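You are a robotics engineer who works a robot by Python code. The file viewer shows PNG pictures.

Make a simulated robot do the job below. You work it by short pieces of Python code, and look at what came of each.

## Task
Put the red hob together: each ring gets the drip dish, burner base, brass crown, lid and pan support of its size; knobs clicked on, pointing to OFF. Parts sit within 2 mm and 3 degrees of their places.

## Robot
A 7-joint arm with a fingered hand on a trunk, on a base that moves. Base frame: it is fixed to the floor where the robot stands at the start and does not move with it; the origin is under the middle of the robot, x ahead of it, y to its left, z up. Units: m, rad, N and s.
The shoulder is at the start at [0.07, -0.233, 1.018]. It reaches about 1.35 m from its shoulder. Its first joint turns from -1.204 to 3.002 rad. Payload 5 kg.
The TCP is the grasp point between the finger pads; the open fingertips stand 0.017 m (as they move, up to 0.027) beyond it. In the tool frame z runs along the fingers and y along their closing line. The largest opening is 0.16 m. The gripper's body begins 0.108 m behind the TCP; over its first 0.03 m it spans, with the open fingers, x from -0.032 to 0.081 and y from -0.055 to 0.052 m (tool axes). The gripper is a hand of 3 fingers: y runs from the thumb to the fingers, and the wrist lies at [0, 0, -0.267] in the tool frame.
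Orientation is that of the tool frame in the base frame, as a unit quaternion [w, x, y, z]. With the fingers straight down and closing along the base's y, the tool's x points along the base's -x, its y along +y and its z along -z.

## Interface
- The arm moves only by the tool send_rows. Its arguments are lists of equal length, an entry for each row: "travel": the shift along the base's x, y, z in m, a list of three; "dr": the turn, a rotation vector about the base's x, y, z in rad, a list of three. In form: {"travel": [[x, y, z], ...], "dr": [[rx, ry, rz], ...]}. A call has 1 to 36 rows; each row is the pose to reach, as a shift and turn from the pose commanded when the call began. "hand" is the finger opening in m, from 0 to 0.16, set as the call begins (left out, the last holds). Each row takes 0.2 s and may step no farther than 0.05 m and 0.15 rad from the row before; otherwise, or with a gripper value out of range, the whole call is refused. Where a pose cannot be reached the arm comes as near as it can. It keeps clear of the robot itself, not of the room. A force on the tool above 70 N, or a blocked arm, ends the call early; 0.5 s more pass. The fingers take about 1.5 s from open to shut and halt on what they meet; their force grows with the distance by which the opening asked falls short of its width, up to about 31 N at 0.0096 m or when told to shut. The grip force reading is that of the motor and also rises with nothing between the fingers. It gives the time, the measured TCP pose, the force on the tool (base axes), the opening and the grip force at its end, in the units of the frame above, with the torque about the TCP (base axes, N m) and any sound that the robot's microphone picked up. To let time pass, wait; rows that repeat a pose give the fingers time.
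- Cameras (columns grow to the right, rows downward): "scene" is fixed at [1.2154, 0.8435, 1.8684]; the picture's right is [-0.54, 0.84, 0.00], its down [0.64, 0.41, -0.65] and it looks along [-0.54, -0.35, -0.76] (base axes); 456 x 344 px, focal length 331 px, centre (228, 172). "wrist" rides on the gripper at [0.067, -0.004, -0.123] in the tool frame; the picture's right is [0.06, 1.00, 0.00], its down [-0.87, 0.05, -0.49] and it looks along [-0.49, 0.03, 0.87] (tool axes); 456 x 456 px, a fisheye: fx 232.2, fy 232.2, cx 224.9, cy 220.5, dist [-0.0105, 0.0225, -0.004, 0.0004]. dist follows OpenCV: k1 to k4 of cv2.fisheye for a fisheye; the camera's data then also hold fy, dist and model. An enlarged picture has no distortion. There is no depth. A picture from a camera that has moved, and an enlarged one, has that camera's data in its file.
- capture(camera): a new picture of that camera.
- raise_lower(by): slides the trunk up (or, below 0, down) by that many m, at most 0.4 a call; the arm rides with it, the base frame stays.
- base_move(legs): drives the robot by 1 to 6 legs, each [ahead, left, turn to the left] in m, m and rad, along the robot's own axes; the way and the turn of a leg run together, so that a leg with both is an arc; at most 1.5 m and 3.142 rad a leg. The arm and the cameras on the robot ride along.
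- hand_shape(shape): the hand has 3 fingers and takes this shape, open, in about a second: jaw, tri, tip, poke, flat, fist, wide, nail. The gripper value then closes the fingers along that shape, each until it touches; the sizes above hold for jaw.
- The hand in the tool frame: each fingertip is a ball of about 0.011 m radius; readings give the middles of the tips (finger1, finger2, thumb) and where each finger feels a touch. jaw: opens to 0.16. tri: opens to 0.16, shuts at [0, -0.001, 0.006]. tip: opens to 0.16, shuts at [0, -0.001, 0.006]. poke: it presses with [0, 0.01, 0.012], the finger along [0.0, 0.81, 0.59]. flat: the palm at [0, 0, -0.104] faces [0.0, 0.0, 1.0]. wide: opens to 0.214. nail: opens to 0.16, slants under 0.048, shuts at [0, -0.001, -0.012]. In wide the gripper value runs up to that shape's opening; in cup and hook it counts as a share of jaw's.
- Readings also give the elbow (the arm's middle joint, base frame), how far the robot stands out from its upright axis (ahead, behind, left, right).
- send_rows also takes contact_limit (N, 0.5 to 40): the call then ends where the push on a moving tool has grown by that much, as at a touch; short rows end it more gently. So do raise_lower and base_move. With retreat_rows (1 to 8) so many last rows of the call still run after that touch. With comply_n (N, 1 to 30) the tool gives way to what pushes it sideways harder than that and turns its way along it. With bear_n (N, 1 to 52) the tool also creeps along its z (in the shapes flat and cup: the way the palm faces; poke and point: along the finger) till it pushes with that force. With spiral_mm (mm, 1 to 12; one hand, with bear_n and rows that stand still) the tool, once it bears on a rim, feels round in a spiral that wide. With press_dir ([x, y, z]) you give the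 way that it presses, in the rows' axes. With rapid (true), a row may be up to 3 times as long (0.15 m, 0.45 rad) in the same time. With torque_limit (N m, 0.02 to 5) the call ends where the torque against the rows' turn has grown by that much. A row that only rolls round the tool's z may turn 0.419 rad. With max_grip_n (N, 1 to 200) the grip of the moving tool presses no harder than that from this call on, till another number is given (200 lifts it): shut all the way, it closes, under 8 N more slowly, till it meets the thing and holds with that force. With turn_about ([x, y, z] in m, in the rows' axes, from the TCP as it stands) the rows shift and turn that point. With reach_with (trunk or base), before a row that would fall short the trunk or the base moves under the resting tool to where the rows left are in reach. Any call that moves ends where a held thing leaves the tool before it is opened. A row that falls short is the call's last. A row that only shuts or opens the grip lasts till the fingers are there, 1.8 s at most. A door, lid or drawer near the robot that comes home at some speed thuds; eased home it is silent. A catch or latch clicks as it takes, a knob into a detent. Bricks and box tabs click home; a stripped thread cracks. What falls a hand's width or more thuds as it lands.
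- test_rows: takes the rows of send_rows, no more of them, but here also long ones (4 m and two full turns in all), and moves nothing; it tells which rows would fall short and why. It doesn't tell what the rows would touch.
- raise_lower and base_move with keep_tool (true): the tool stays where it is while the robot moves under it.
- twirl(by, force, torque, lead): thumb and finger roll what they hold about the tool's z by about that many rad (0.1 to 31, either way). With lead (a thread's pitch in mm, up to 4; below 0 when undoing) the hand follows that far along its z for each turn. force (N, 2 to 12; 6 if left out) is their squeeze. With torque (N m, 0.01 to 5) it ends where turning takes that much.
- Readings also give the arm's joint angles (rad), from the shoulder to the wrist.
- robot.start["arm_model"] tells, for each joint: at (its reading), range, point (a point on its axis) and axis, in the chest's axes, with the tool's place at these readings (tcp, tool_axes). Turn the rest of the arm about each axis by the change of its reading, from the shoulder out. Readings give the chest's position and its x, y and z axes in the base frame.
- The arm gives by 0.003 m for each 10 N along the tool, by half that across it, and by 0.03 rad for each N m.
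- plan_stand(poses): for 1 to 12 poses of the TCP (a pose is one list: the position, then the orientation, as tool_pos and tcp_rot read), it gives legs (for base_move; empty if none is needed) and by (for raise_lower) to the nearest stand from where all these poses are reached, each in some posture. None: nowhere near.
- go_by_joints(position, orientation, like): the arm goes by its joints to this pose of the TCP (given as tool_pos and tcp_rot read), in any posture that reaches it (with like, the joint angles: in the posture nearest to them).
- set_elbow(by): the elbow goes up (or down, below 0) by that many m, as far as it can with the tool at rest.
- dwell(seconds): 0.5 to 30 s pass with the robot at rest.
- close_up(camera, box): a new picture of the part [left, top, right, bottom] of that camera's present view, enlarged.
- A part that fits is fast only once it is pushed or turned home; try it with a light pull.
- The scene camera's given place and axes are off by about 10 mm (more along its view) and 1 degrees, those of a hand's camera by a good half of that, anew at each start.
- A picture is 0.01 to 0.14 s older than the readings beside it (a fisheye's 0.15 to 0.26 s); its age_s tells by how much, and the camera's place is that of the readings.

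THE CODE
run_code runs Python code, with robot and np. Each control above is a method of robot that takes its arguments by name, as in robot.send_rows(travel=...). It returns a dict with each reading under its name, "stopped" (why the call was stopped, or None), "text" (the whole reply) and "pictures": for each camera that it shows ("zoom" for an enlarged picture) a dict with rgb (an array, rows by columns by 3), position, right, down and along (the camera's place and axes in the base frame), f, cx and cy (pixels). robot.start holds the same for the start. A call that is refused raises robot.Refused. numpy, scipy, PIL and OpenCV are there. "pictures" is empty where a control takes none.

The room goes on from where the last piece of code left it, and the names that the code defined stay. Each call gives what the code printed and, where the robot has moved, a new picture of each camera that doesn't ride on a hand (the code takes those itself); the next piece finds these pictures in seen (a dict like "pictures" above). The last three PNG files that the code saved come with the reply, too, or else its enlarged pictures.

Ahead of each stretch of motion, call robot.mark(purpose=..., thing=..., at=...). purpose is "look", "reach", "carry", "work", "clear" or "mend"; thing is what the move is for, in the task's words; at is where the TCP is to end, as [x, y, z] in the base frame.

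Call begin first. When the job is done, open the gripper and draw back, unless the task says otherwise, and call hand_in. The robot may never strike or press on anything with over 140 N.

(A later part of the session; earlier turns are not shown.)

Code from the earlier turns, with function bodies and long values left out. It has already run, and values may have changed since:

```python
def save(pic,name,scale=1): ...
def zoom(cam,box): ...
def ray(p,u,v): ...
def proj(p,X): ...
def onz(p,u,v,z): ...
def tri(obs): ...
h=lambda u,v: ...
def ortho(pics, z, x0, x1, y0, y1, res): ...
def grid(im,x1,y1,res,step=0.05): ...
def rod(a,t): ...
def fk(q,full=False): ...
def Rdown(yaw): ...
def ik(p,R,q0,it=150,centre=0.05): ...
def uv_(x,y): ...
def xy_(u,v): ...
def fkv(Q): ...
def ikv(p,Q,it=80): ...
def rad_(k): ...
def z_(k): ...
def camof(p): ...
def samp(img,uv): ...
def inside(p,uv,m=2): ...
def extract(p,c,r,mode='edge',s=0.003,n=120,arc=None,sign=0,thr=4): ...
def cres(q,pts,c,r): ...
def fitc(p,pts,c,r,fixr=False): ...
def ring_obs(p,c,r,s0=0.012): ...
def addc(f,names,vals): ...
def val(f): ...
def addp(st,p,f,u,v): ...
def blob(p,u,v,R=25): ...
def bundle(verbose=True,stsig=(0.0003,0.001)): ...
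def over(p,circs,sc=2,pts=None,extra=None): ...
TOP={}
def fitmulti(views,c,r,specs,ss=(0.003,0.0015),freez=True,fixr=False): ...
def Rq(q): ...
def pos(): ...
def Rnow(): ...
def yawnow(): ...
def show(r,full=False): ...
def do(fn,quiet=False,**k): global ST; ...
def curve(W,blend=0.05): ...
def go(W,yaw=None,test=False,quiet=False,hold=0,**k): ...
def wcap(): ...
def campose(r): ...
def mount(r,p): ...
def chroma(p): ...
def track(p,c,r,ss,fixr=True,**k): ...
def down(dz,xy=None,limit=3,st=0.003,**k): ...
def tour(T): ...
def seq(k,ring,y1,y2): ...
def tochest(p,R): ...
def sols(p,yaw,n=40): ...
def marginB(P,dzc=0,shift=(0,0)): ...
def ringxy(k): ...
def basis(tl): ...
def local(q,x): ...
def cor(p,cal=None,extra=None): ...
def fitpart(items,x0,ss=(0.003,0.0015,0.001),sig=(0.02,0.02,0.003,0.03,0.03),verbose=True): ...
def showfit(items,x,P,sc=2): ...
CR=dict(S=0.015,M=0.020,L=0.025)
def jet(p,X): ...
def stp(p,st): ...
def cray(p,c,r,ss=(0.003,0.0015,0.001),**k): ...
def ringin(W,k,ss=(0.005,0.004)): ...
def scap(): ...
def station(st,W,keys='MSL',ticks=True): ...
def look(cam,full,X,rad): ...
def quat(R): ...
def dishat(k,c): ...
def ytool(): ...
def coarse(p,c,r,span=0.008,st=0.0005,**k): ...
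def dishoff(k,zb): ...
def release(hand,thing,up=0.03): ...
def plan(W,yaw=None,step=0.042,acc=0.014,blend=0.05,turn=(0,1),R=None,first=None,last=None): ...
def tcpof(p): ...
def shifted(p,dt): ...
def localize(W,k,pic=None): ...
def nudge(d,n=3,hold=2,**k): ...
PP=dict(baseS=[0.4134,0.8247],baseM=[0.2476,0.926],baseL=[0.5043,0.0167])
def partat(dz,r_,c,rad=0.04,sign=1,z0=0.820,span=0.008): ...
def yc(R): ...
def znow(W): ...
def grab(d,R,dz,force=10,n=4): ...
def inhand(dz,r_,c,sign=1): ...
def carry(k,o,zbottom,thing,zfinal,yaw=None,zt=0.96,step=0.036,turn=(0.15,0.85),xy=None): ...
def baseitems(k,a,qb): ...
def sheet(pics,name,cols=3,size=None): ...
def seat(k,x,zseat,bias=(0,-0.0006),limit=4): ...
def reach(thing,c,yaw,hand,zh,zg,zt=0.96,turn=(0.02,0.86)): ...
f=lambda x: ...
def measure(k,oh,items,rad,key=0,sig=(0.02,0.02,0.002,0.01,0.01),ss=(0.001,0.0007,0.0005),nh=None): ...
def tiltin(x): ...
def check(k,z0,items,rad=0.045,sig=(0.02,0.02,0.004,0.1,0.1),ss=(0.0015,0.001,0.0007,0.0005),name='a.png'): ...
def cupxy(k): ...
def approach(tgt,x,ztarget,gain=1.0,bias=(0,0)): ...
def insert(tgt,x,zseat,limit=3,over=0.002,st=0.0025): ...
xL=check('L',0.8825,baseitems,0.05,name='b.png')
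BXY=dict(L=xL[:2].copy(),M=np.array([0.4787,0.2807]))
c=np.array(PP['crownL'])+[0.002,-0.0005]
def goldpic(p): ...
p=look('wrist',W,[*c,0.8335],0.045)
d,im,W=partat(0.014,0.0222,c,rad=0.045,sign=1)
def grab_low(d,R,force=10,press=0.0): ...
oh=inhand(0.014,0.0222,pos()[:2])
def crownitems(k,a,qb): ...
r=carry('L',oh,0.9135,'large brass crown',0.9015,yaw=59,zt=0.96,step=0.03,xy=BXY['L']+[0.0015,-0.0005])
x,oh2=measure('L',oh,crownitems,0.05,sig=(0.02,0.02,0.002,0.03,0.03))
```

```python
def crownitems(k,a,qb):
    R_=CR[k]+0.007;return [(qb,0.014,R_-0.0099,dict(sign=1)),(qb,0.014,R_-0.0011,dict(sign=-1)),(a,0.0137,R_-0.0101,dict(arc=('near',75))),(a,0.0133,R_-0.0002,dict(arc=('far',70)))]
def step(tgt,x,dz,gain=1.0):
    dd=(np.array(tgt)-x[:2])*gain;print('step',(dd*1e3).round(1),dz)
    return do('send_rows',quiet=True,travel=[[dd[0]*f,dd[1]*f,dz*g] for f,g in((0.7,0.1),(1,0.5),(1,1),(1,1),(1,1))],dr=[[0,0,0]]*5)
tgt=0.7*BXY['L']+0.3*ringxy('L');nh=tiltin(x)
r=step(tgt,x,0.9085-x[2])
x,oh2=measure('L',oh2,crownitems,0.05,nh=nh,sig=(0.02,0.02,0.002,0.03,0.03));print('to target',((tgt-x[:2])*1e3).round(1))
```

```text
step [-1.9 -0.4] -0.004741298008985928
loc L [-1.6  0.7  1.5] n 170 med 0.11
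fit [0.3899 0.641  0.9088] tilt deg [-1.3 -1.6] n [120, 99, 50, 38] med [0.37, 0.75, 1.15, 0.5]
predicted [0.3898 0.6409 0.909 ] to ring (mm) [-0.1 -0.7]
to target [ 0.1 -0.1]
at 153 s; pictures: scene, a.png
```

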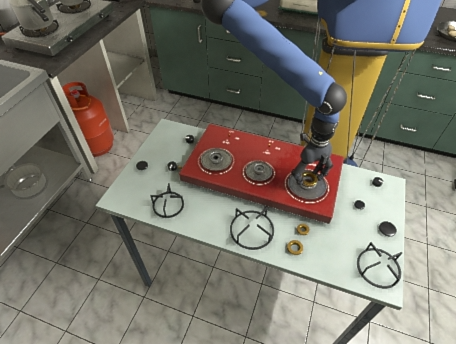

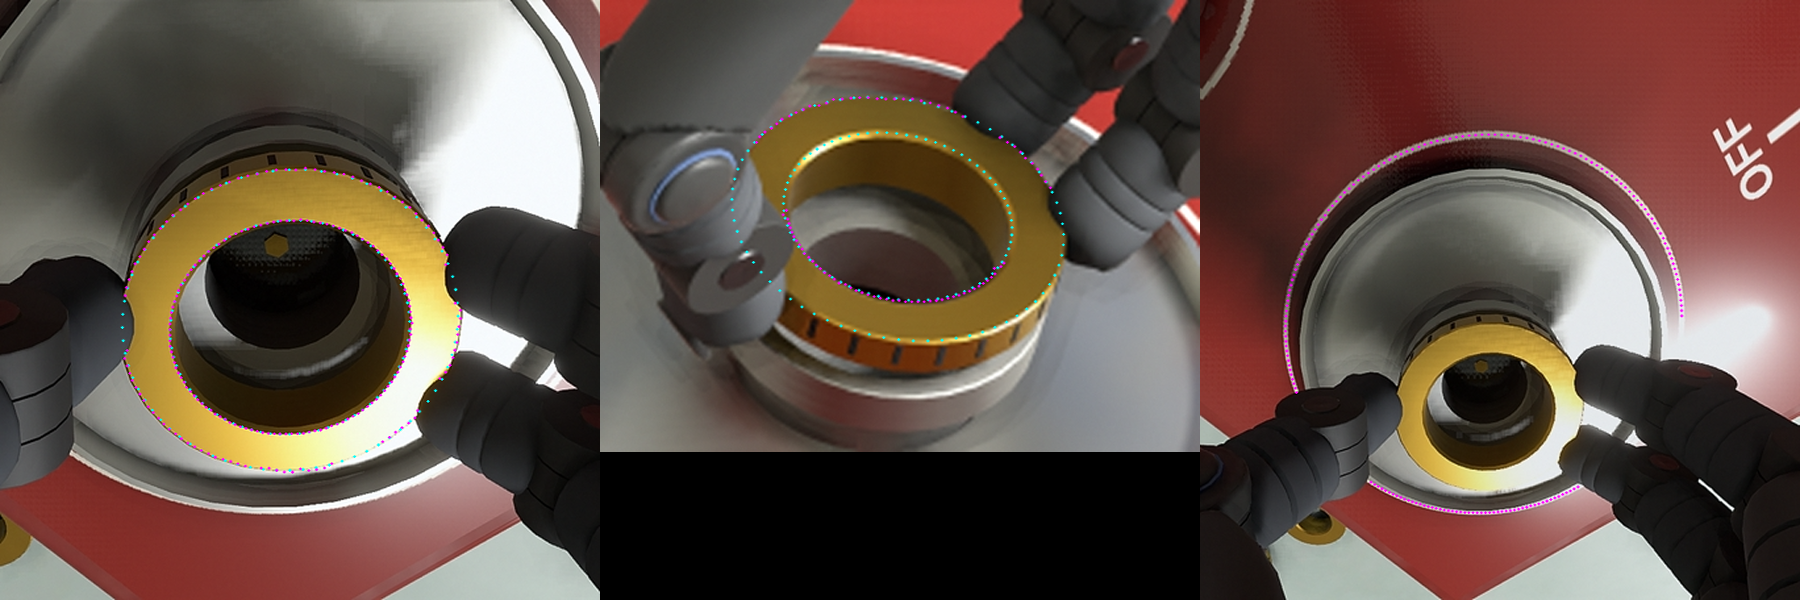

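```python
r=insert(x[:2]+[-0.0002,0],x,0.9012,limit=3)
x,oh2=measure('L',oh2,crownitems,0.05,nh=nh,sig=(0.02,0.02,0.003,0.05,0.05),ss=(0.0015,0.001,0.0007,0.0005))
```

```text
t: 154.6; tool_pos: [0.3903, 0.6391, 0.9198]; force: [0.9, 0.8, 0.1]; torque: [0.01, 0.0, 0.0]; gripper_width: 0.0549; finger_force: 14.1; fingertips: [[0.0151, 0.0378, 0.0054], [-0.0147, 0.0379, 0.0062], [0.0004, -0.0391, 0.0043]]; touch: [[0.0127, 0.03, 0.0063], [-0.013, 0.0305, 0.0058], [-0.0002, -0.0297, 0.005]]; joint angles: [1.566, 0.759, -1.991, 1.857, -1.166, -0.129, 0.517]; joints allow a turn about the tool's z of: [2.443, -3.665]; stopped in row 4: the force on the tool changed by as much as was asked; the commanded pose now lies on the row's line, as far along as the tool got | yaw 59.23 lean [ 2.7 -0.8]
sank 0.0066 of 0.0076
loc L [-2.  -0.1  0.5] n 170 med 0.11
fit [0.3893 0.64   0.9018] tilt deg [-0.6 -1.4] n [120, 89, 45, 39] med [0.44, 0.83, 0.87, 0.22]
predicted [0.3894 0.64   0.9018] to ring (mm) [0.4 0.3]
at 155 s; pictures: scene, a.png
```

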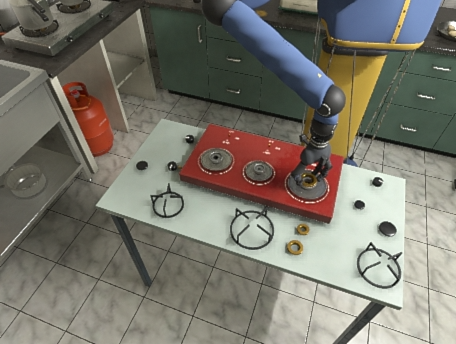

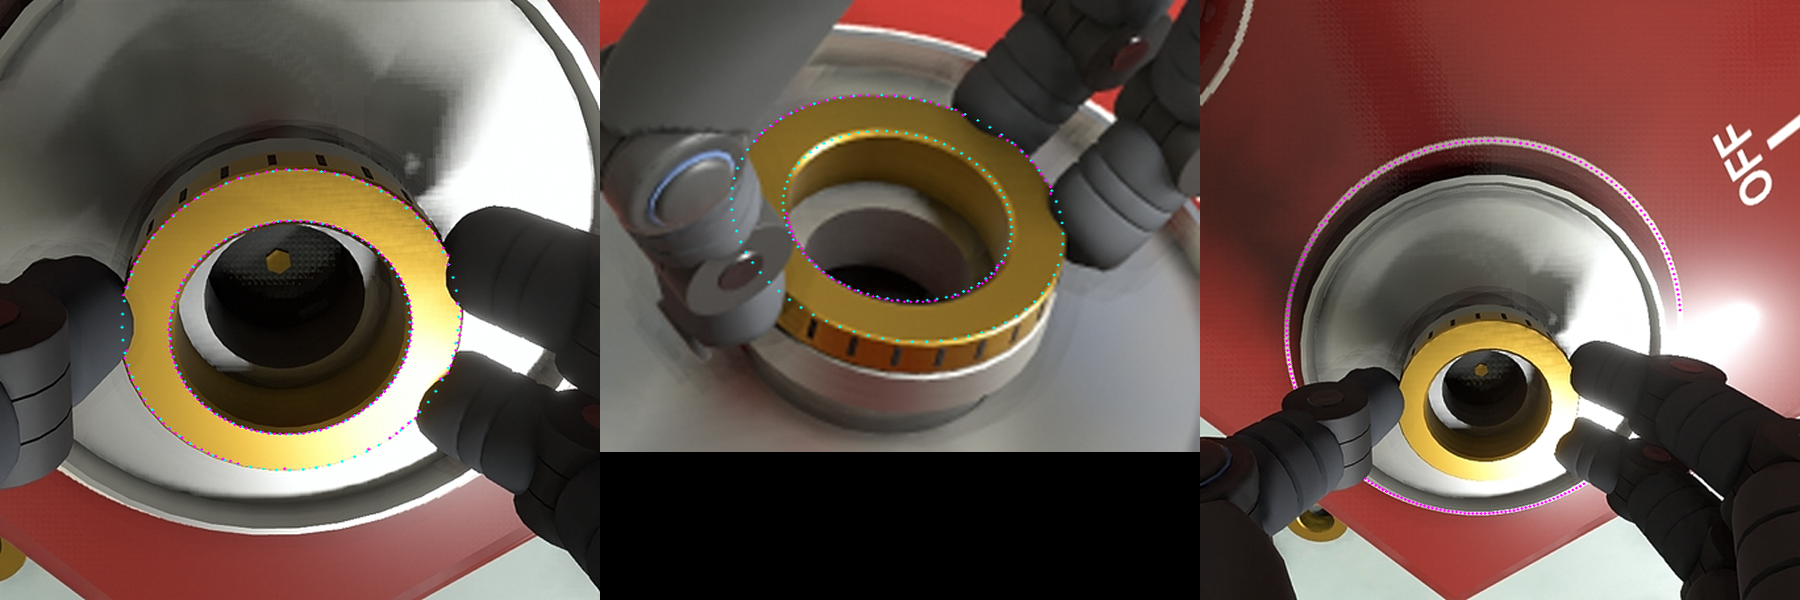

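```python
r=release(0.082,'large brass crown',up=0.03)
xC=check('L',0.9015,crownitems,0.05,name='b.png');CXY=dict(L=xC[:2].copy())
assert abs(xC[2]-0.9015)<0.0015 and np.degrees(np.hypot(*xC[3:]))<2
c=np.array(PP['crownM'])+[0.001,0]
r=reach('medium brass crown',c,45,0.073,0.862,0.838,zt=0.957)
d,im,W=partat(0.014,0.0171,c,rad=0.04,sign=1)
sheet([im,W],'a.png',2,600)
```

```text
loc L [0.3 0.2 2. ] n 175 med 0.34
fit [0.3899 0.6401 0.902 ] tilt deg [-0.2 -1.6] n [120, 116, 44, 44] med [0.43, 0.82, 0.59, 0.3]
off ring (mm) [ 0.1 -0.1]
t: 159.7; tool_pos: [0.6228, 0.7141, 0.8615]; force: [1.4, -0.1, 0.4]; torque: [0.02, 0.02, 0.0]; gripper_width: 0.0724; finger_force: 0.1; fingertips: [[0.0152, 0.0469, 0.0049], [-0.0148, 0.0475, 0.0054], [-0.0009, -0.0481, 0.005]]; joint angles: [1.466, 0.478, -1.981, 1.054, -1.126, 0.134, 0.316]; joints allow a turn about the tool's z of: [2.967, -3.665] | yaw 45.28 lean [-5.5 -2.3]
part [0.6224 0.7158 0.834 ] r 0.0173 n 105 med 0.13 tcp(pic) [0.6224 0.7153 0.8623] offset [ -0.    0.5 -28.3]
at 160 s; pictures: scene, b.png, a.png
```

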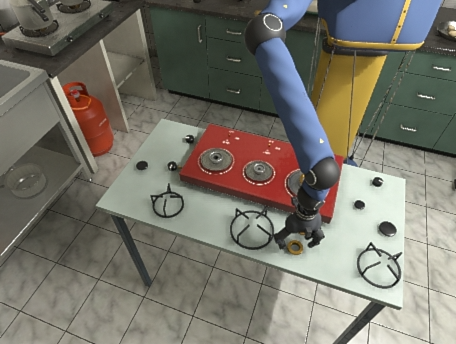

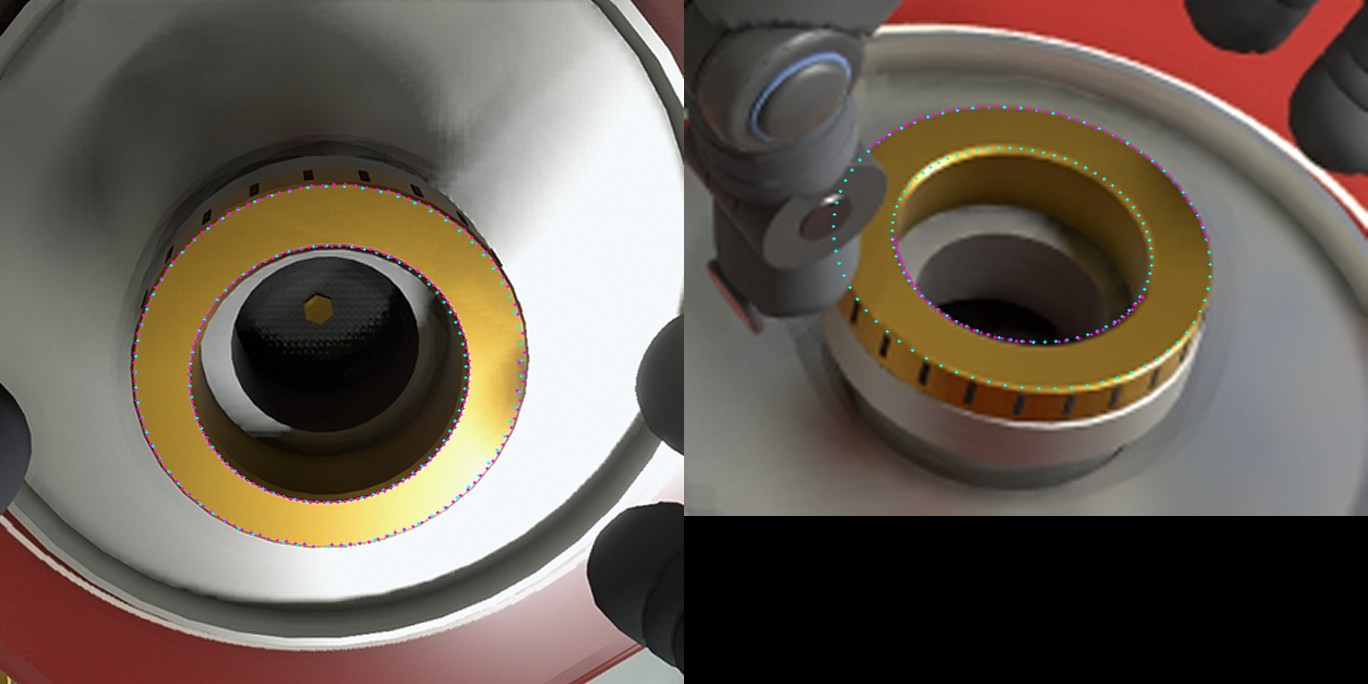

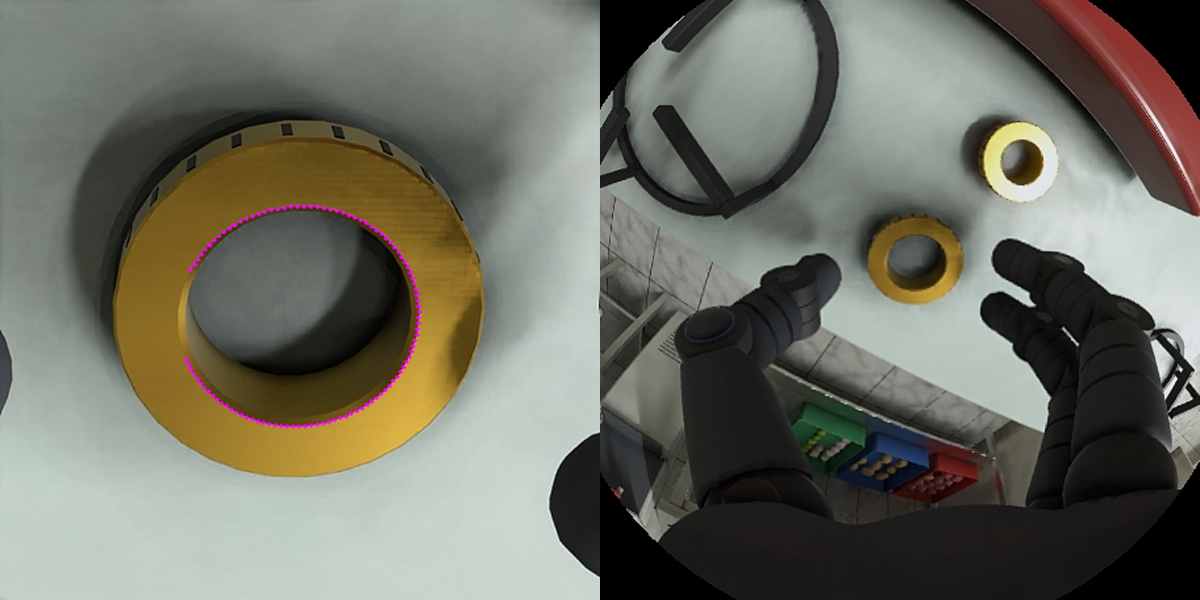

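```python
r=grab_low(d,0.027,force=13)
assert 0.04<r['gripper_width']<0.054
oh=inhand(0.014,0.0171,pos()[:2]);oh[2]=(oh[2]+pos()[2]-0.82)/2
r=carry('M',oh,0.9135,'medium brass crown',0.9015,yaw=45,zt=0.96,step=0.034,xy=BXY['M']+[0.0005,0.0005])
assert not r['stopped']
x,oh2=measure('M',oh,crownitems,0.045,sig=(0.02,0.02,0.002,0.03,0.03))
s=look('scene',scap(),[*ringxy('L'),0.905],0.042);save(s,'b.png',2)
```

```text
touch [0.6226 0.7162 0.8387] [0.0, -0.6, 0.5] [None, [-0.0201, 0.0473, 0.0194], None] True
t: 162.9; tool_pos: [0.6226, 0.7162, 0.8384]; force: [0.5, 0.2, -0.4]; mean force: [-0.24, 0.13, 0.5]; torque: [0.03, -0.01, 0.02]; gripper_width: 0.0467; finger_force: 12.7; fingertips: [[0.0149, 0.0341, 0.0056], [-0.0152, 0.0331, 0.0062], [0.0006, -0.0331, 0.0046]]; touch: [[0.0113, 0.0262, 0.0062], [-0.0116, 0.0262, 0.007], [0.0005, -0.0235, 0.0034]]; joint angles: [1.435, 0.461, -1.981, 1.016, -1.105, 0.133, 0.3]; joints allow a turn about the tool's z of: [2.967, -3.665] | yaw 45.28 lean [-5.5 -2.3]
in hand [ 1.2  1.1 17.8] r 0.0174 100 0.17
t: 167.8; tool_pos: [0.4807, 0.2804, 0.9328]; force: [-0.8, -0.3, -1.9]; mean force: [-0.25, -0.17, -0.95]; torque: [0.0, 0.02, -0.02]; gripper_width: 0.0463; finger_force: 13.3; fingertips: [[0.0149, 0.0341, 0.0056], [-0.0152, 0.0331, 0.0062], [0.0006, -0.0331, 0.0046]]; touch: [[0.0119, 0.0261, 0.0059], [-0.0123, 0.0249, 0.0065], [0.0003, -0.0253, 0.0038]]; joint angles: [1.628, 1.306, -2.035, 1.777, -1.168, -0.075, 0.15]; joints allow a turn about the tool's z of: [2.793, -3.142] | yaw 44.77 lean [ 0.8 -1.8]
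loc M [-1.  -0.1  1. ] n 163 med 0.12
fit [0.4796 0.2809 0.9137] tilt deg [-3.6  0. ] n [116, 59, 27, 41] med [0.33, 0.76, 1.1, 0.44]
predicted [0.4787 0.2804 0.914 ] to ring (mm) [-1.5 -0.1]
at 168 s; pictures: scene, a.png, b.png
```

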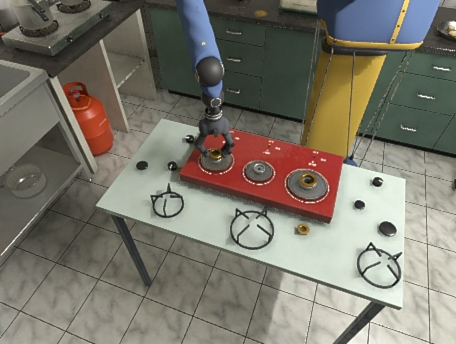

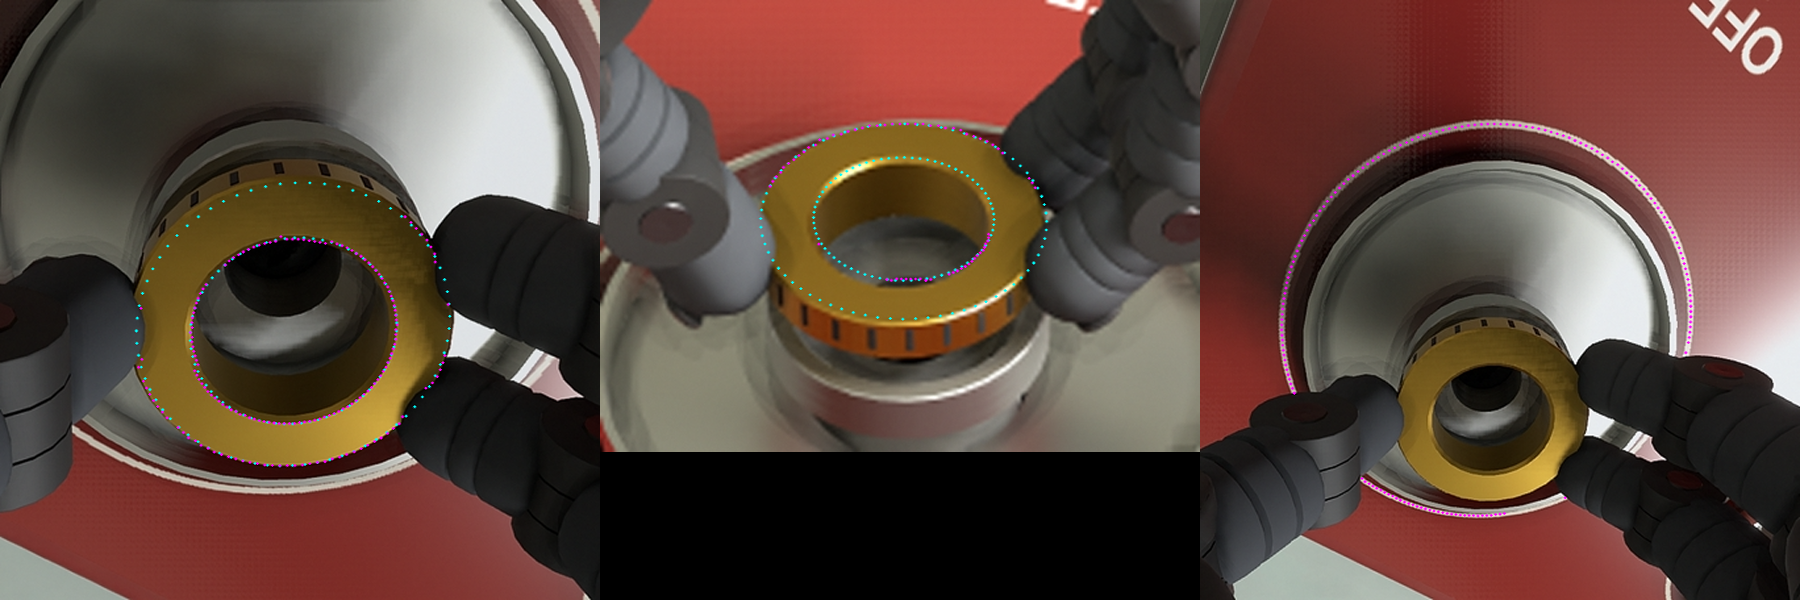

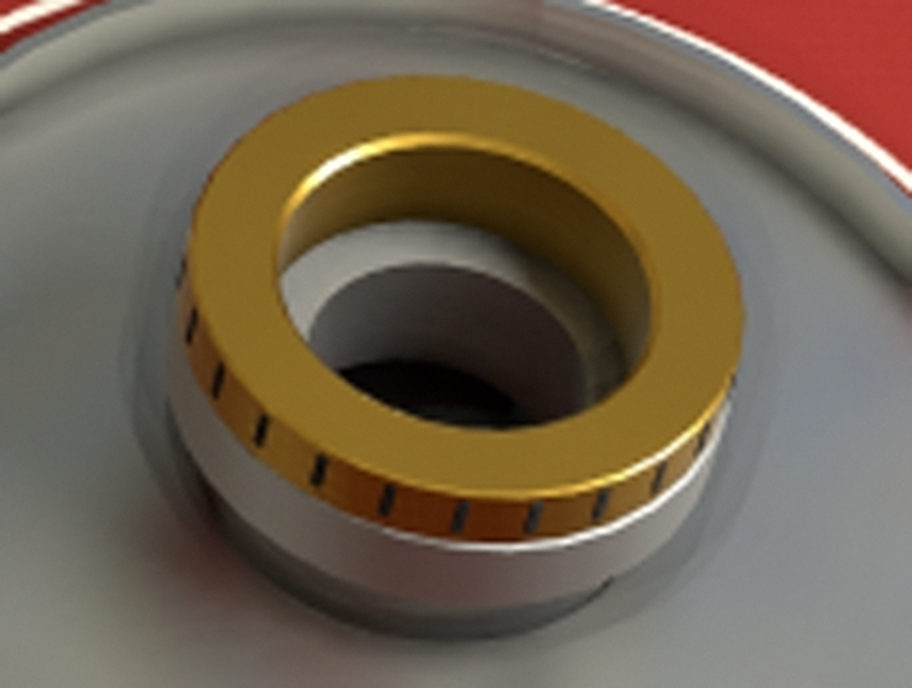

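```python
g=goldpic(s);cL=np.r_[CXY['L'],0.9015]
for nm,dz,r0,k in(('far outer',0.013,0.032,dict(arc=('far',85),sign=-1)),('near inner',0.013,0.0215,dict(arc=('near',80),sign=1)),('near bottom',0.005,0.032,dict(arc=('near',70),sign=-1)),('far hole bottom',0.0,0.0215,dict(arc=('far',55),sign=1))):
    pts=extract(g,cL+[0,0,dz],r0,s=0.0015,**k);P=onz(cor(g),pts[:,0],pts[:,1],cL[2]+dz);rr=np.linalg.norm(P[:,:2]-cL[:2],axis=1);print(nm,len(pts),np.median(rr).round(4),rr[::6].round(4))
```

```text
far outer 56 0.0321 [0.0317 0.032  0.032  0.0322 0.0323 0.0321 0.0324 0.0323 0.032  0.0319]
near inner 53 0.0212 [0.0217 0.0215 0.0215 0.0208 0.0208 0.0207 0.0208 0.0213 0.0212]
near bottom 46 0.0315 [0.0318 0.0318 0.0319 0.0315 0.0312 0.0315 0.0313 0.0316]
far hole bottom 36 0.0209 [0.0211 0.0206 0.0202 0.0208 0.0212 0.0211]
at 168 s; pictures: none, as the robot has not moved
```

```python
def crownitems(k,a,qb):
    R_=CR[k]+0.007;ga,gb=goldpic(a),goldpic(qb);T=dict(thr=12)
    return [(gb,0.013,R_-0.0108,dict(arc=('near',80),sign=1,**T)),(gb,0.013,R_,dict(arc=('far',70),sign=-1,**T)),(gb,0.0,R_-0.011,dict(arc=('far',50),sign=1,**T)),
            (ga,0.013,R_-0.0108,dict(arc=('near',80),sign=1,**T)),(ga,0.013,R_+0.0001,dict(arc=('far',70),sign=-1,**T)),(ga,0.005,R_-0.0005,dict(arc=('near',55),sign=-1,**T)),(ga,0.0,R_-0.011,dict(arc=('far',45),sign=1,**T))]
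def goldpic(p):
    q=dict(p);a=p['rgb'].astype(float);g=(a[...,0]+a[...,1]-2*a[...,2])/(a.sum(2)+30)*400
    q['rgb']=np.repeat(g[...,None],3,2);q['orig']=p['rgb'];return q
def showfit(items,x,P,sc=2):
    ims={}
    for (p,dz,r,k),pt in zip(items,P):
        e=ims.setdefault(id(p['position']),[None,[],[]])
        if p['rgb'].dtype==np.uint8:e[0]=p
        elif 'orig' in p:e[0]=dict(p,rgb=p['orig'])
        e[1].append(([0,0,dz],r));e[2]+=list(pt)
    return [over(local(cor(e[0]),x),e[1][:2],sc,e[2] or None) for e in ims.values() if e[0] is not None]
def measure(k,oh,items,rad,sig=(0.02,0.02,0.002,0.03,0.03),ss=(0.002,0.0012,0.0008,0.0006),nh=None):
    W=wcap();S=scap();dt,pr,rp=localize(W,k);tp,Rp=tcpof(W);X=tp+dt+Rp@oh
    tl=np.zeros(2) if nh is None else (Rp@nh)[:2]/(Rp@nh)[2]
    b=look('wrist',W,X-dt+[0,0,0.012],rad);a=look('scene',S,X+[0,0,0.012],rad);qb=shifted(b,dt);it=items(k,a,qb)
    x,P=fitpart(it,np.r_[X,tl],ss=ss,sig=sig)
    print('predicted',X.round(4),'to ring (mm)',((ringxy(k)-x[:2])*1e3).round(1))
    sheet(showfit(it,x,P,1.5)+[over(shifted(pr,dt),[],1.5,rp)],'a.png',3)
    return x,Rp.T@(x[:3]-tp-dt)
x,oh2=measure('M',oh,crownitems,0.045)
```

```text
loc M [-1.  -0.1  1. ] n 164 med 0.11
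fit [0.4797 0.2807 0.9127] tilt deg [-1.1 -0.3] n [53, 46, 33, 52, 44, 36, 30] med [0.7, 0.6, 0.24, 0.5, 1.48, 1.06, 0.59]
predicted [0.4787 0.2804 0.914 ] to ring (mm) [-1.6  0. ]
at 168 s; pictures: a.png
```

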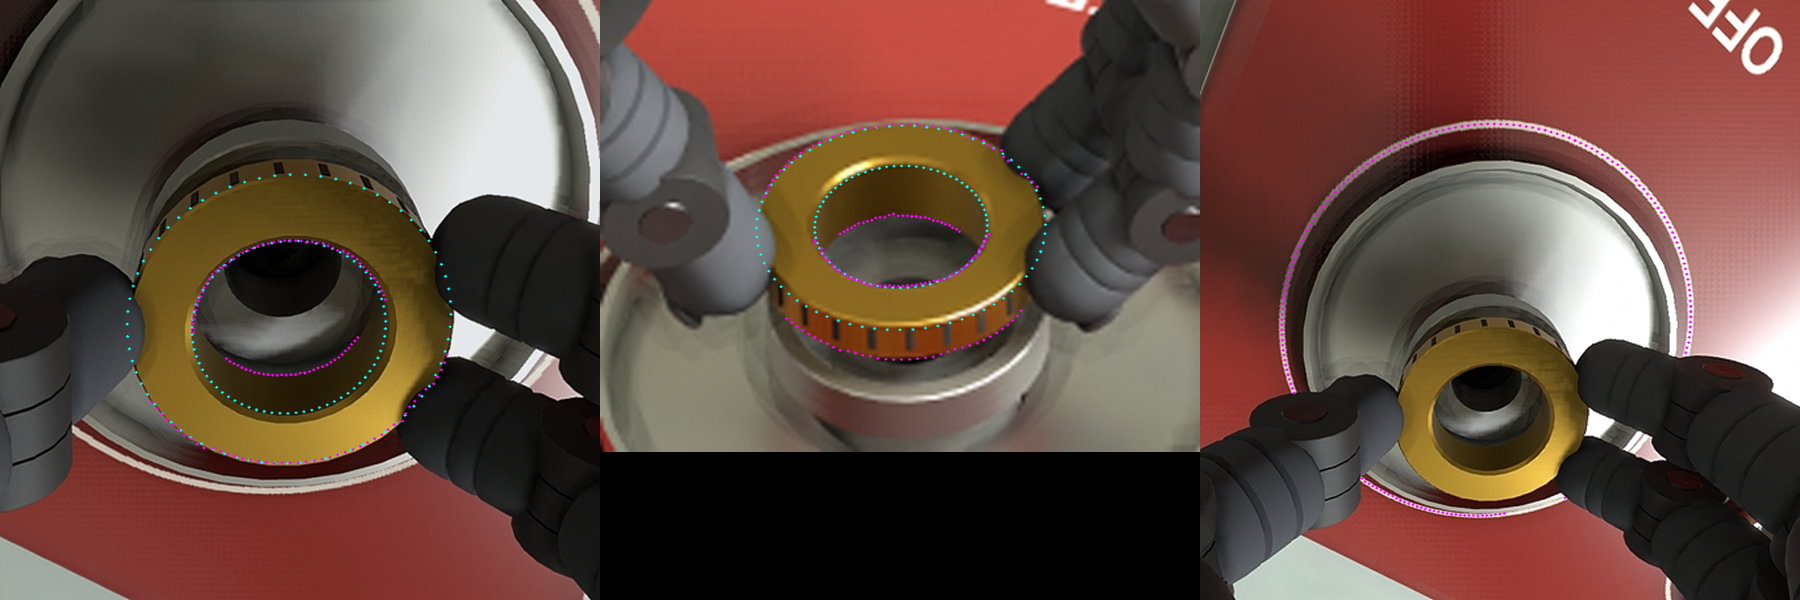

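```python
def place(k,tgt,x,oh,items,rad,zabove,zseat,tol=0.0006,limit=3):
    nh=tiltin(x)
    step(tgt,x,zabove-x[2]);x,oh=measure(k,oh,items,rad,nh=nh);e=tgt-x[:2];print('to target',(e*1e3).round(1))
    if np.linalg.norm(e)>tol:
        step(tgt,x,min(0,max(zabove-0.0012-x[2],-0.002)));x,oh=measure(k,oh,items,rad,nh=nh);e=tgt-x[:2];print('to target',(e*1e3).round(1))
    if np.linalg.norm(e)>tol+0.0002:print('NOT INSERTED');return x,oh
    insert(x[:2]+0.5*e,x,zseat,limit=limit)
    return measure(k,oh,items,rad,nh=nh,sig=(0.02,0.02,0.003,0.05,0.05))
tgt=0.7*BXY['M']+0.3*ringxy('M')
x,oh2=place('M',tgt,x,oh2,crownitems,0.045,0.9085,0.9012)
```

```text
step [-1.2 -0. ] -0.004156806517732203
loc M [ 0.9 -0.5  0. ] n 161 med 0.15
fit [0.4789 0.2812 0.909 ] tilt deg [-1.8  0.7] n [53, 41, 33, 52, 43, 35, 30] med [1.82, 1.75, 1.08, 0.49, 1.43, 0.57, 0.66]
predicted [0.4795 0.2811 0.9083] to ring (mm) [-0.8 -0.4]
to target [-0.4 -0.5]
step [-0.4 -0.5] -0.0016888718989286344
loc M [-0.5  0.4  1.4] n 160 med 0.15
fit [0.4785 0.2805 0.9075] tilt deg [-1.2 -0. ] n [52, 44, 33, 53, 44, 30, 30] med [0.73, 1.43, 0.62, 0.67, 1.03, 0.82, 0.56]
predicted [0.4785 0.2809 0.9075] to ring (mm) [-0.4  0.2]
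to target [-0.   0.2]
t: 171.8; tool_pos: [0.4796, 0.28, 0.9189]; force: [-0.7, 0.2, 1.4]; torque: [0.03, 0.06, 0.03]; gripper_width: 0.0463; finger_force: 13.2; fingertips: [[0.0149, 0.0341, 0.0056], [-0.0152, 0.0331, 0.0062], [0.0006, -0.0331, 0.0046]]; touch: [[0.0115, 0.0258, 0.0057], [-0.0123, 0.0248, 0.006], [-0.0003, -0.0256, 0.0042]]; joint angles: [1.606, 1.302, -2.035, 1.77, -1.145, -0.08, 0.147]; joints allow a turn about the tool's z of: [2.793, -3.142]; stopped in row 4: the force on the tool changed by as much as was asked; the commanded pose now lies on the row's line, as far along as the tool got | yaw 44.77 lean [-1.1 -2.6]
sank 0.0065 of 0.0063
loc M [0.3 1.1 0.8] n 161 med 0.16
fit [0.4782 0.2804 0.901 ] tilt deg [ 0.2 -0.4] n [53, 44, 31, 53, 44, 36, 30] med [0.45, 1.94, 0.55, 0.45, 0.64, 0.6, 0.61]
predicted [0.4784 0.2805 0.9006] to ring (mm) [-0.1  0.4]
at 172 s; pictures: scene, a.png
```

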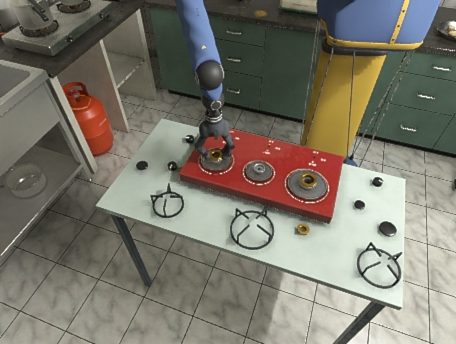

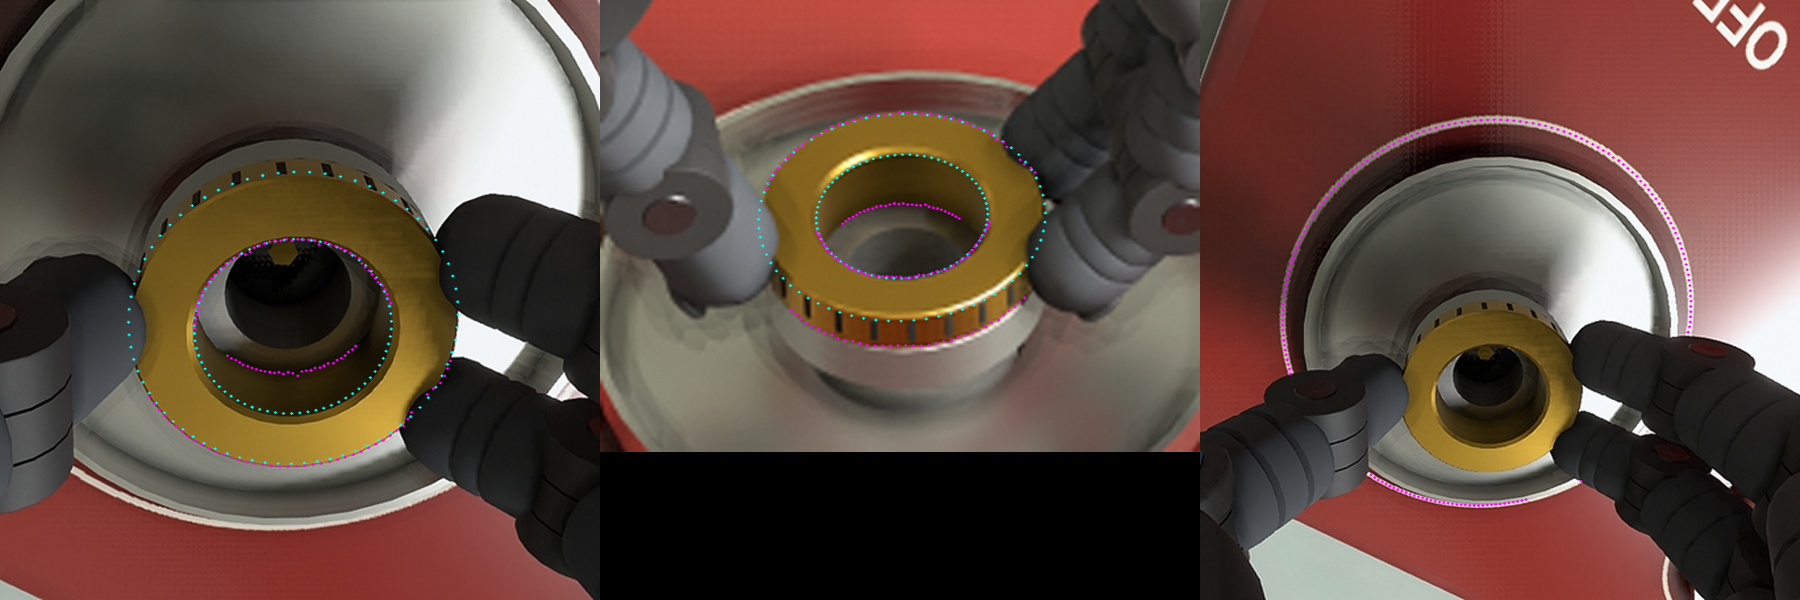

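```python
r=release(0.072,'medium brass crown',up=0.03)
xC=check('M',0.9012,crownitems,0.045,name='b.png');CXY['M']=xC[:2].copy()
s=look('scene',scap(),[*ringxy('S'),0.9],0.035);pts,c2,r2,e=track(s,[*ringxy('S'),0.8993],0.0063,(0.0015,0.0007),fixr=False,sign=1);print('base S',c2,r2,e,ringxy('S'));BXY['S']=c2[:2]
assert abs(xC[2]-0.9012)<0.0015 and np.degrees(np.hypot(*xC[3:]))<2.2
c=np.array(PP['crownS'])+[0.001,0]
r=reach('small brass crown',c,16,0.062,0.864,0.838,zt=0.957)
d,im,W=partat(0.014,0.0121,c,rad=0.035,sign=1)
sheet([im,W],'a.png',2,600)
```

```text
loc M [-0.9  0.8 -0.5] n 167 med 0.21
fit [0.4784 0.2804 0.9011] tilt deg [ 0.2 -0.9] n [53, 46, 30, 52, 46, 36, 30] med [0.67, 0.67, 1.25, 0.59, 0.7, 0.44, 0.68]
off ring (mm) [ 0.3 -0.3]
base S [0.43474256 0.45547554 0.8993    ] 0.00630165765135897 0.16085622891502477 [0.43506636 0.45571598]
t: 177.5; tool_pos: [0.5439, 0.7077, 0.8598]; force: [-0.5, -0.6, 0.3]; torque: [0.01, 0.0, 0.0]; gripper_width: 0.0623; finger_force: 0.0; fingertips: [[0.0156, 0.0424, 0.0052], [-0.015, 0.0421, 0.0052], [-0.0002, -0.0424, 0.0054]]; joint angles: [1.442, 0.579, -1.902, 1.323, -1.152, -0.012, 0.956]; joints allow a turn about the tool's z of: [2.094, -4.189] | yaw 16.21 lean [-2.3  1.7]
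part [0.5434 0.705  0.834 ] r 0.0124 n 104 med 0.12 tcp(pic) [0.5444 0.7062 0.861 ] offset [ -1.   -1.1 -27. ]
at 178 s; pictures: scene, b.png, a.png
```

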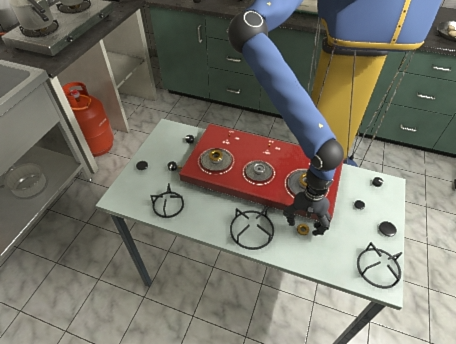

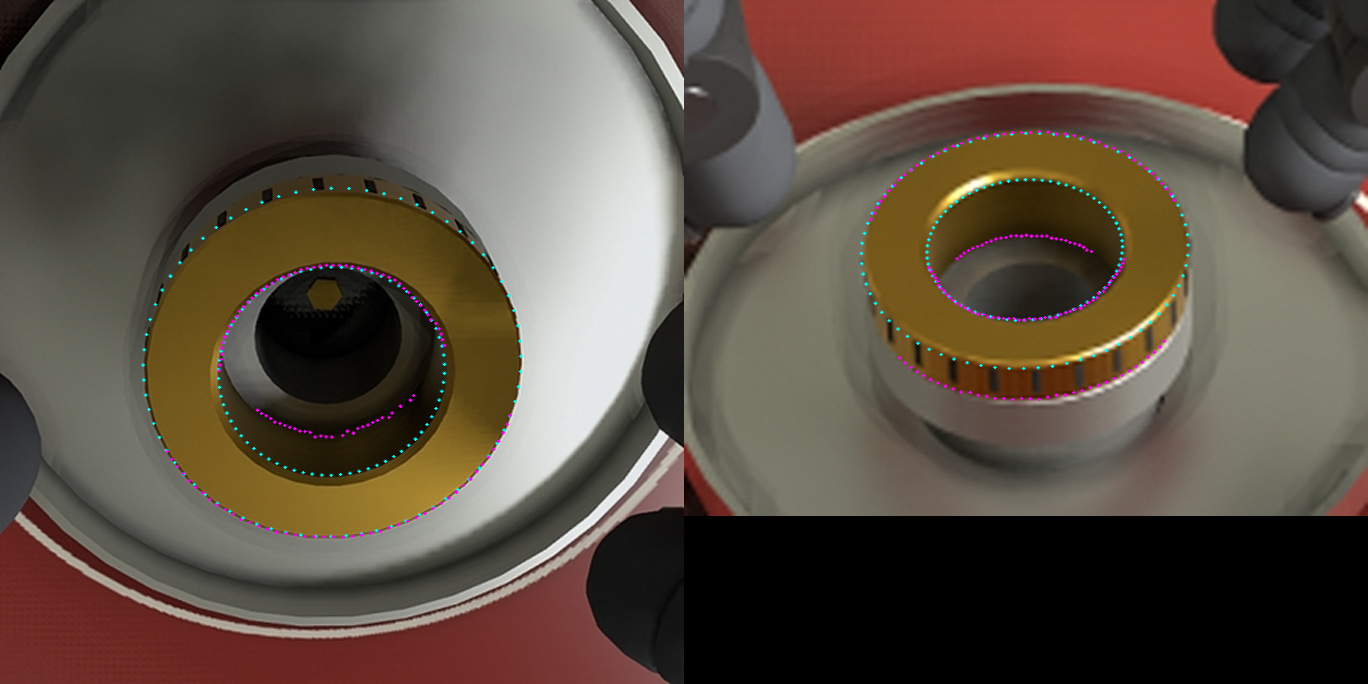

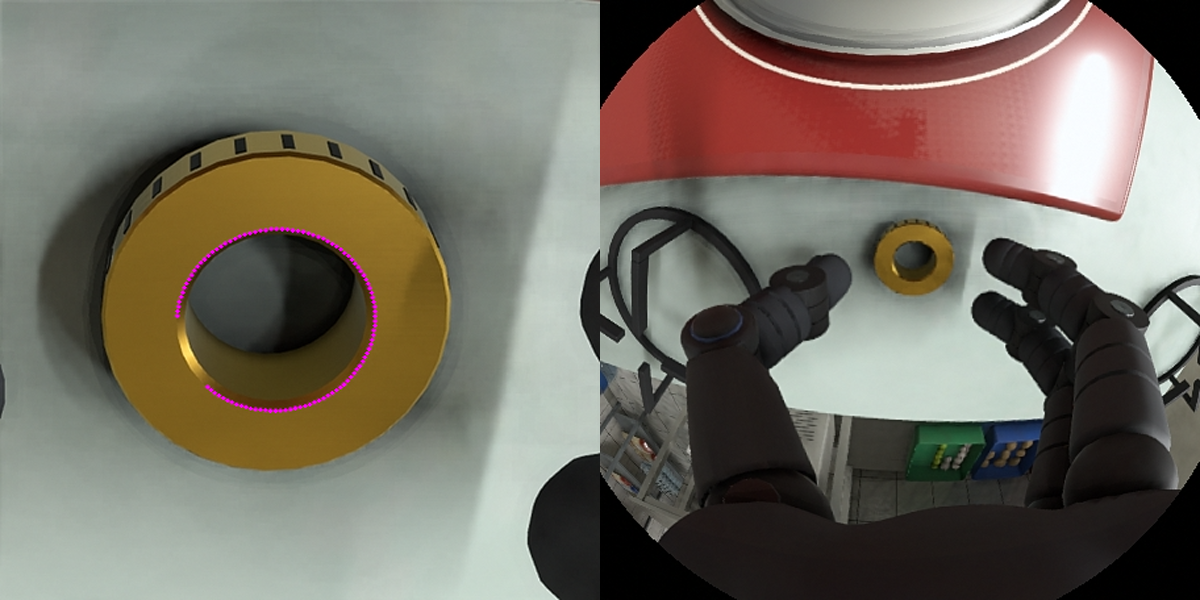

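```python
r=grab_low(d,0.022,force=12)
assert 0.03<r['gripper_width']<0.044
oh=inhand(0.014,0.0122,pos()[:2]);oh[2]=(oh[2]+pos()[2]-0.82)/2
r=carry('S',oh,0.9135,'small brass crown',0.9015,yaw=35,zt=0.96,step=0.034,xy=BXY['S']+[0.001,0],turn=(0.3,0.85))
assert not r['stopped']
x,oh2=measure('S',oh,crownitems,0.04)
```

```text
touch [0.5421 0.7046 0.839 ] [-0.5, 0.3, 0.7] [[0.0125, 0.0425, 0.0189], None, None] True
t: 180.5; tool_pos: [0.5419, 0.7045, 0.839]; force: [0.3, 0.6, -0.6]; mean force: [-0.33, 0.08, 0.24]; torque: [0.01, -0.01, 0.02]; gripper_width: 0.0366; finger_force: 11.9; fingertips: [[0.0157, 0.0286, 0.0055], [-0.0149, 0.0285, 0.0063], [0.0, -0.0287, 0.0041]]; touch: [[0.0098, 0.0206, 0.0058], [-0.011, 0.0233, 0.0074], [-0.0009, -0.0194, 0.004]]; joint angles: [1.414, 0.574, -1.902, 1.304, -1.131, -0.024, 0.944]; joints allow a turn about the tool's z of: [2.269, -4.189] | yaw 16.21 lean [-2.3  1.7]
in hand [-0.6  1.4 18.4] r 0.0124 108 0.21
t: 184.3; tool_pos: [0.4365, 0.4541, 0.9341]; force: [0.7, 0.8, -0.6]; mean force: [-0.03, 0.48, -1.16]; torque: [-0.03, -0.04, 0.02]; gripper_width: 0.0359; finger_force: 11.5; fingertips: [[0.0157, 0.0286, 0.0055], [-0.0149, 0.0285, 0.0063], [0.0, -0.0287, 0.0041]]; touch: [[0.0094, 0.0202, 0.0063], [-0.011, 0.0218, 0.006], [-0.0007, -0.0192, 0.0046]]; joint angles: [1.534, 1.086, -1.927, 1.878, -1.208, -0.134, 0.641]; joints allow a turn about the tool's z of: [2.269, -3.665] | yaw 35.17 lean [-5.7 -1.8]
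loc S [-0.9  0.3 -0.5] n 169 med 0.09
fit [0.4354 0.4552 0.9151] tilt deg [0.1 0.8] n [53, 43, 33, 50, 46, 36, 30] med [0.39, 1.77, 0.24, 0.77, 0.83, 1.52, 0.4]
predicted [0.4354 0.4556 0.9147] to ring (mm) [-0.3  0.5]
at 184 s; pictures: scene, a.png
```

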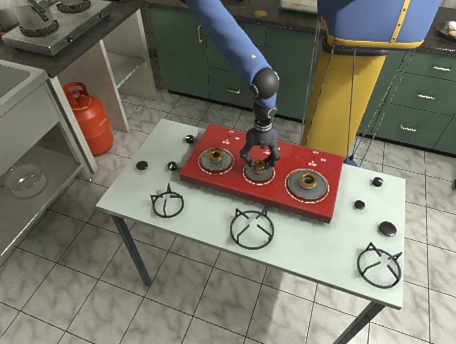

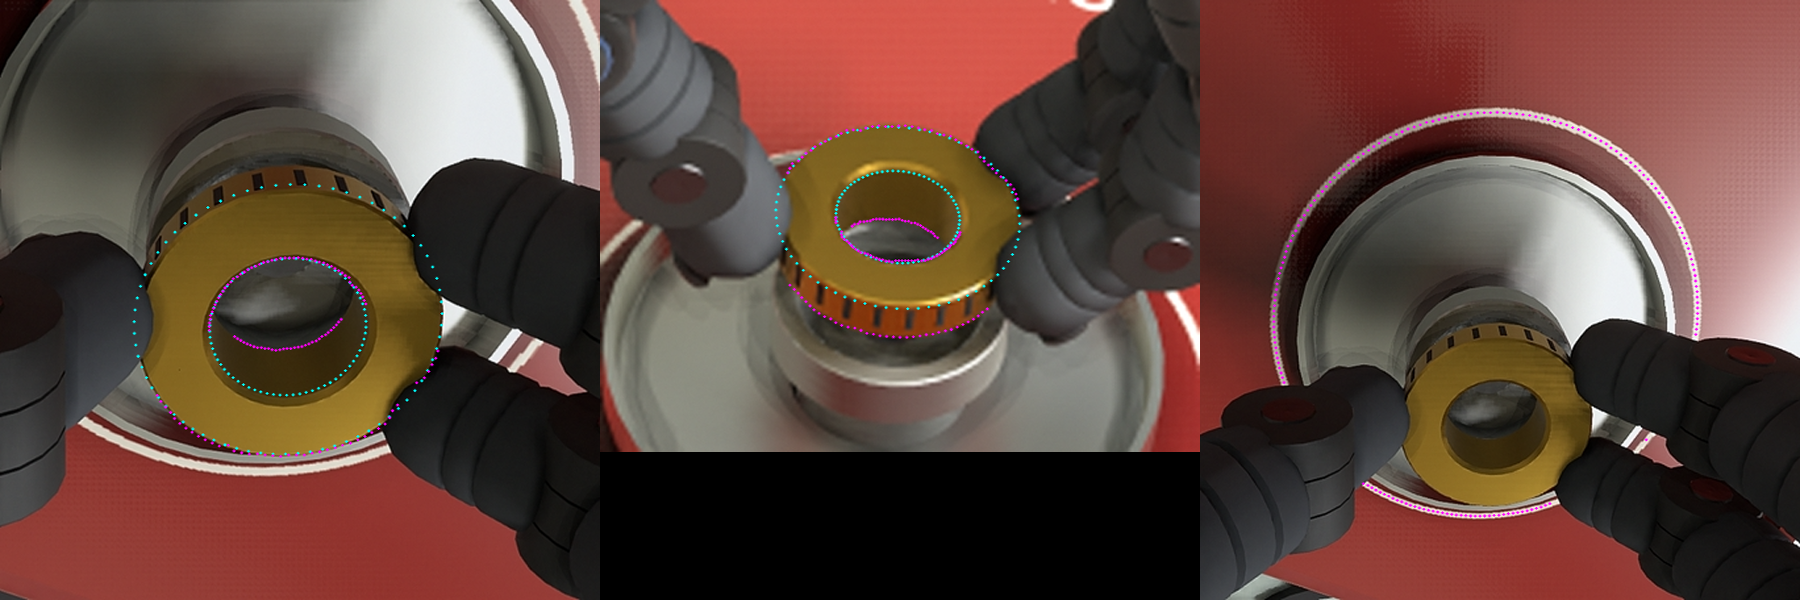

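```python
tgt=np.array([0.4348,0.4557])
x,oh2=place('S',tgt,x,oh2,crownitems,0.04,0.9085,0.9012)
ims=[]
for k,R_ in(('lidS',0.021),('lidM',0.026),('lidL',0.031)):
    s=look('scene',scap(),TOP[k],0.04);ims.append(s)
sheet(ims,'b.png',3,600)
```

```text
step [-0.6  0.5] -0.006565392981307094
loc S [-0.7  0.1  1. ] n 168 med 0.1
fit [0.4353 0.4566 0.9076] tilt deg [-0.3  1.1] n [53, 44, 33, 53, 46, 31, 30] med [0.87, 1.03, 0.16, 0.52, 1.56, 0.86, 0.56]
predicted [0.4352 0.4565 0.9081] to ring (mm) [-0.3 -0.8]
to target [-0.5 -0.9]
step [-0.5 -0.9] -0.000264522843722359
loc S [-0.8 -0.1  0.3] n 166 med 0.1
fit [0.4353 0.4547 0.907 ] tilt deg [-0.4  1.1] n [53, 44, 33, 53, 44, 31, 30] med [0.35, 1.07, 0.21, 0.28, 1.41, 1.63, 0.41]
predicted [0.4353 0.4548 0.9069] to ring (mm) [-0.2  1. ]
to target [-0.5  1. ]
NOT INSERTED
at 187 s; pictures: scene, a.png, b.png
```

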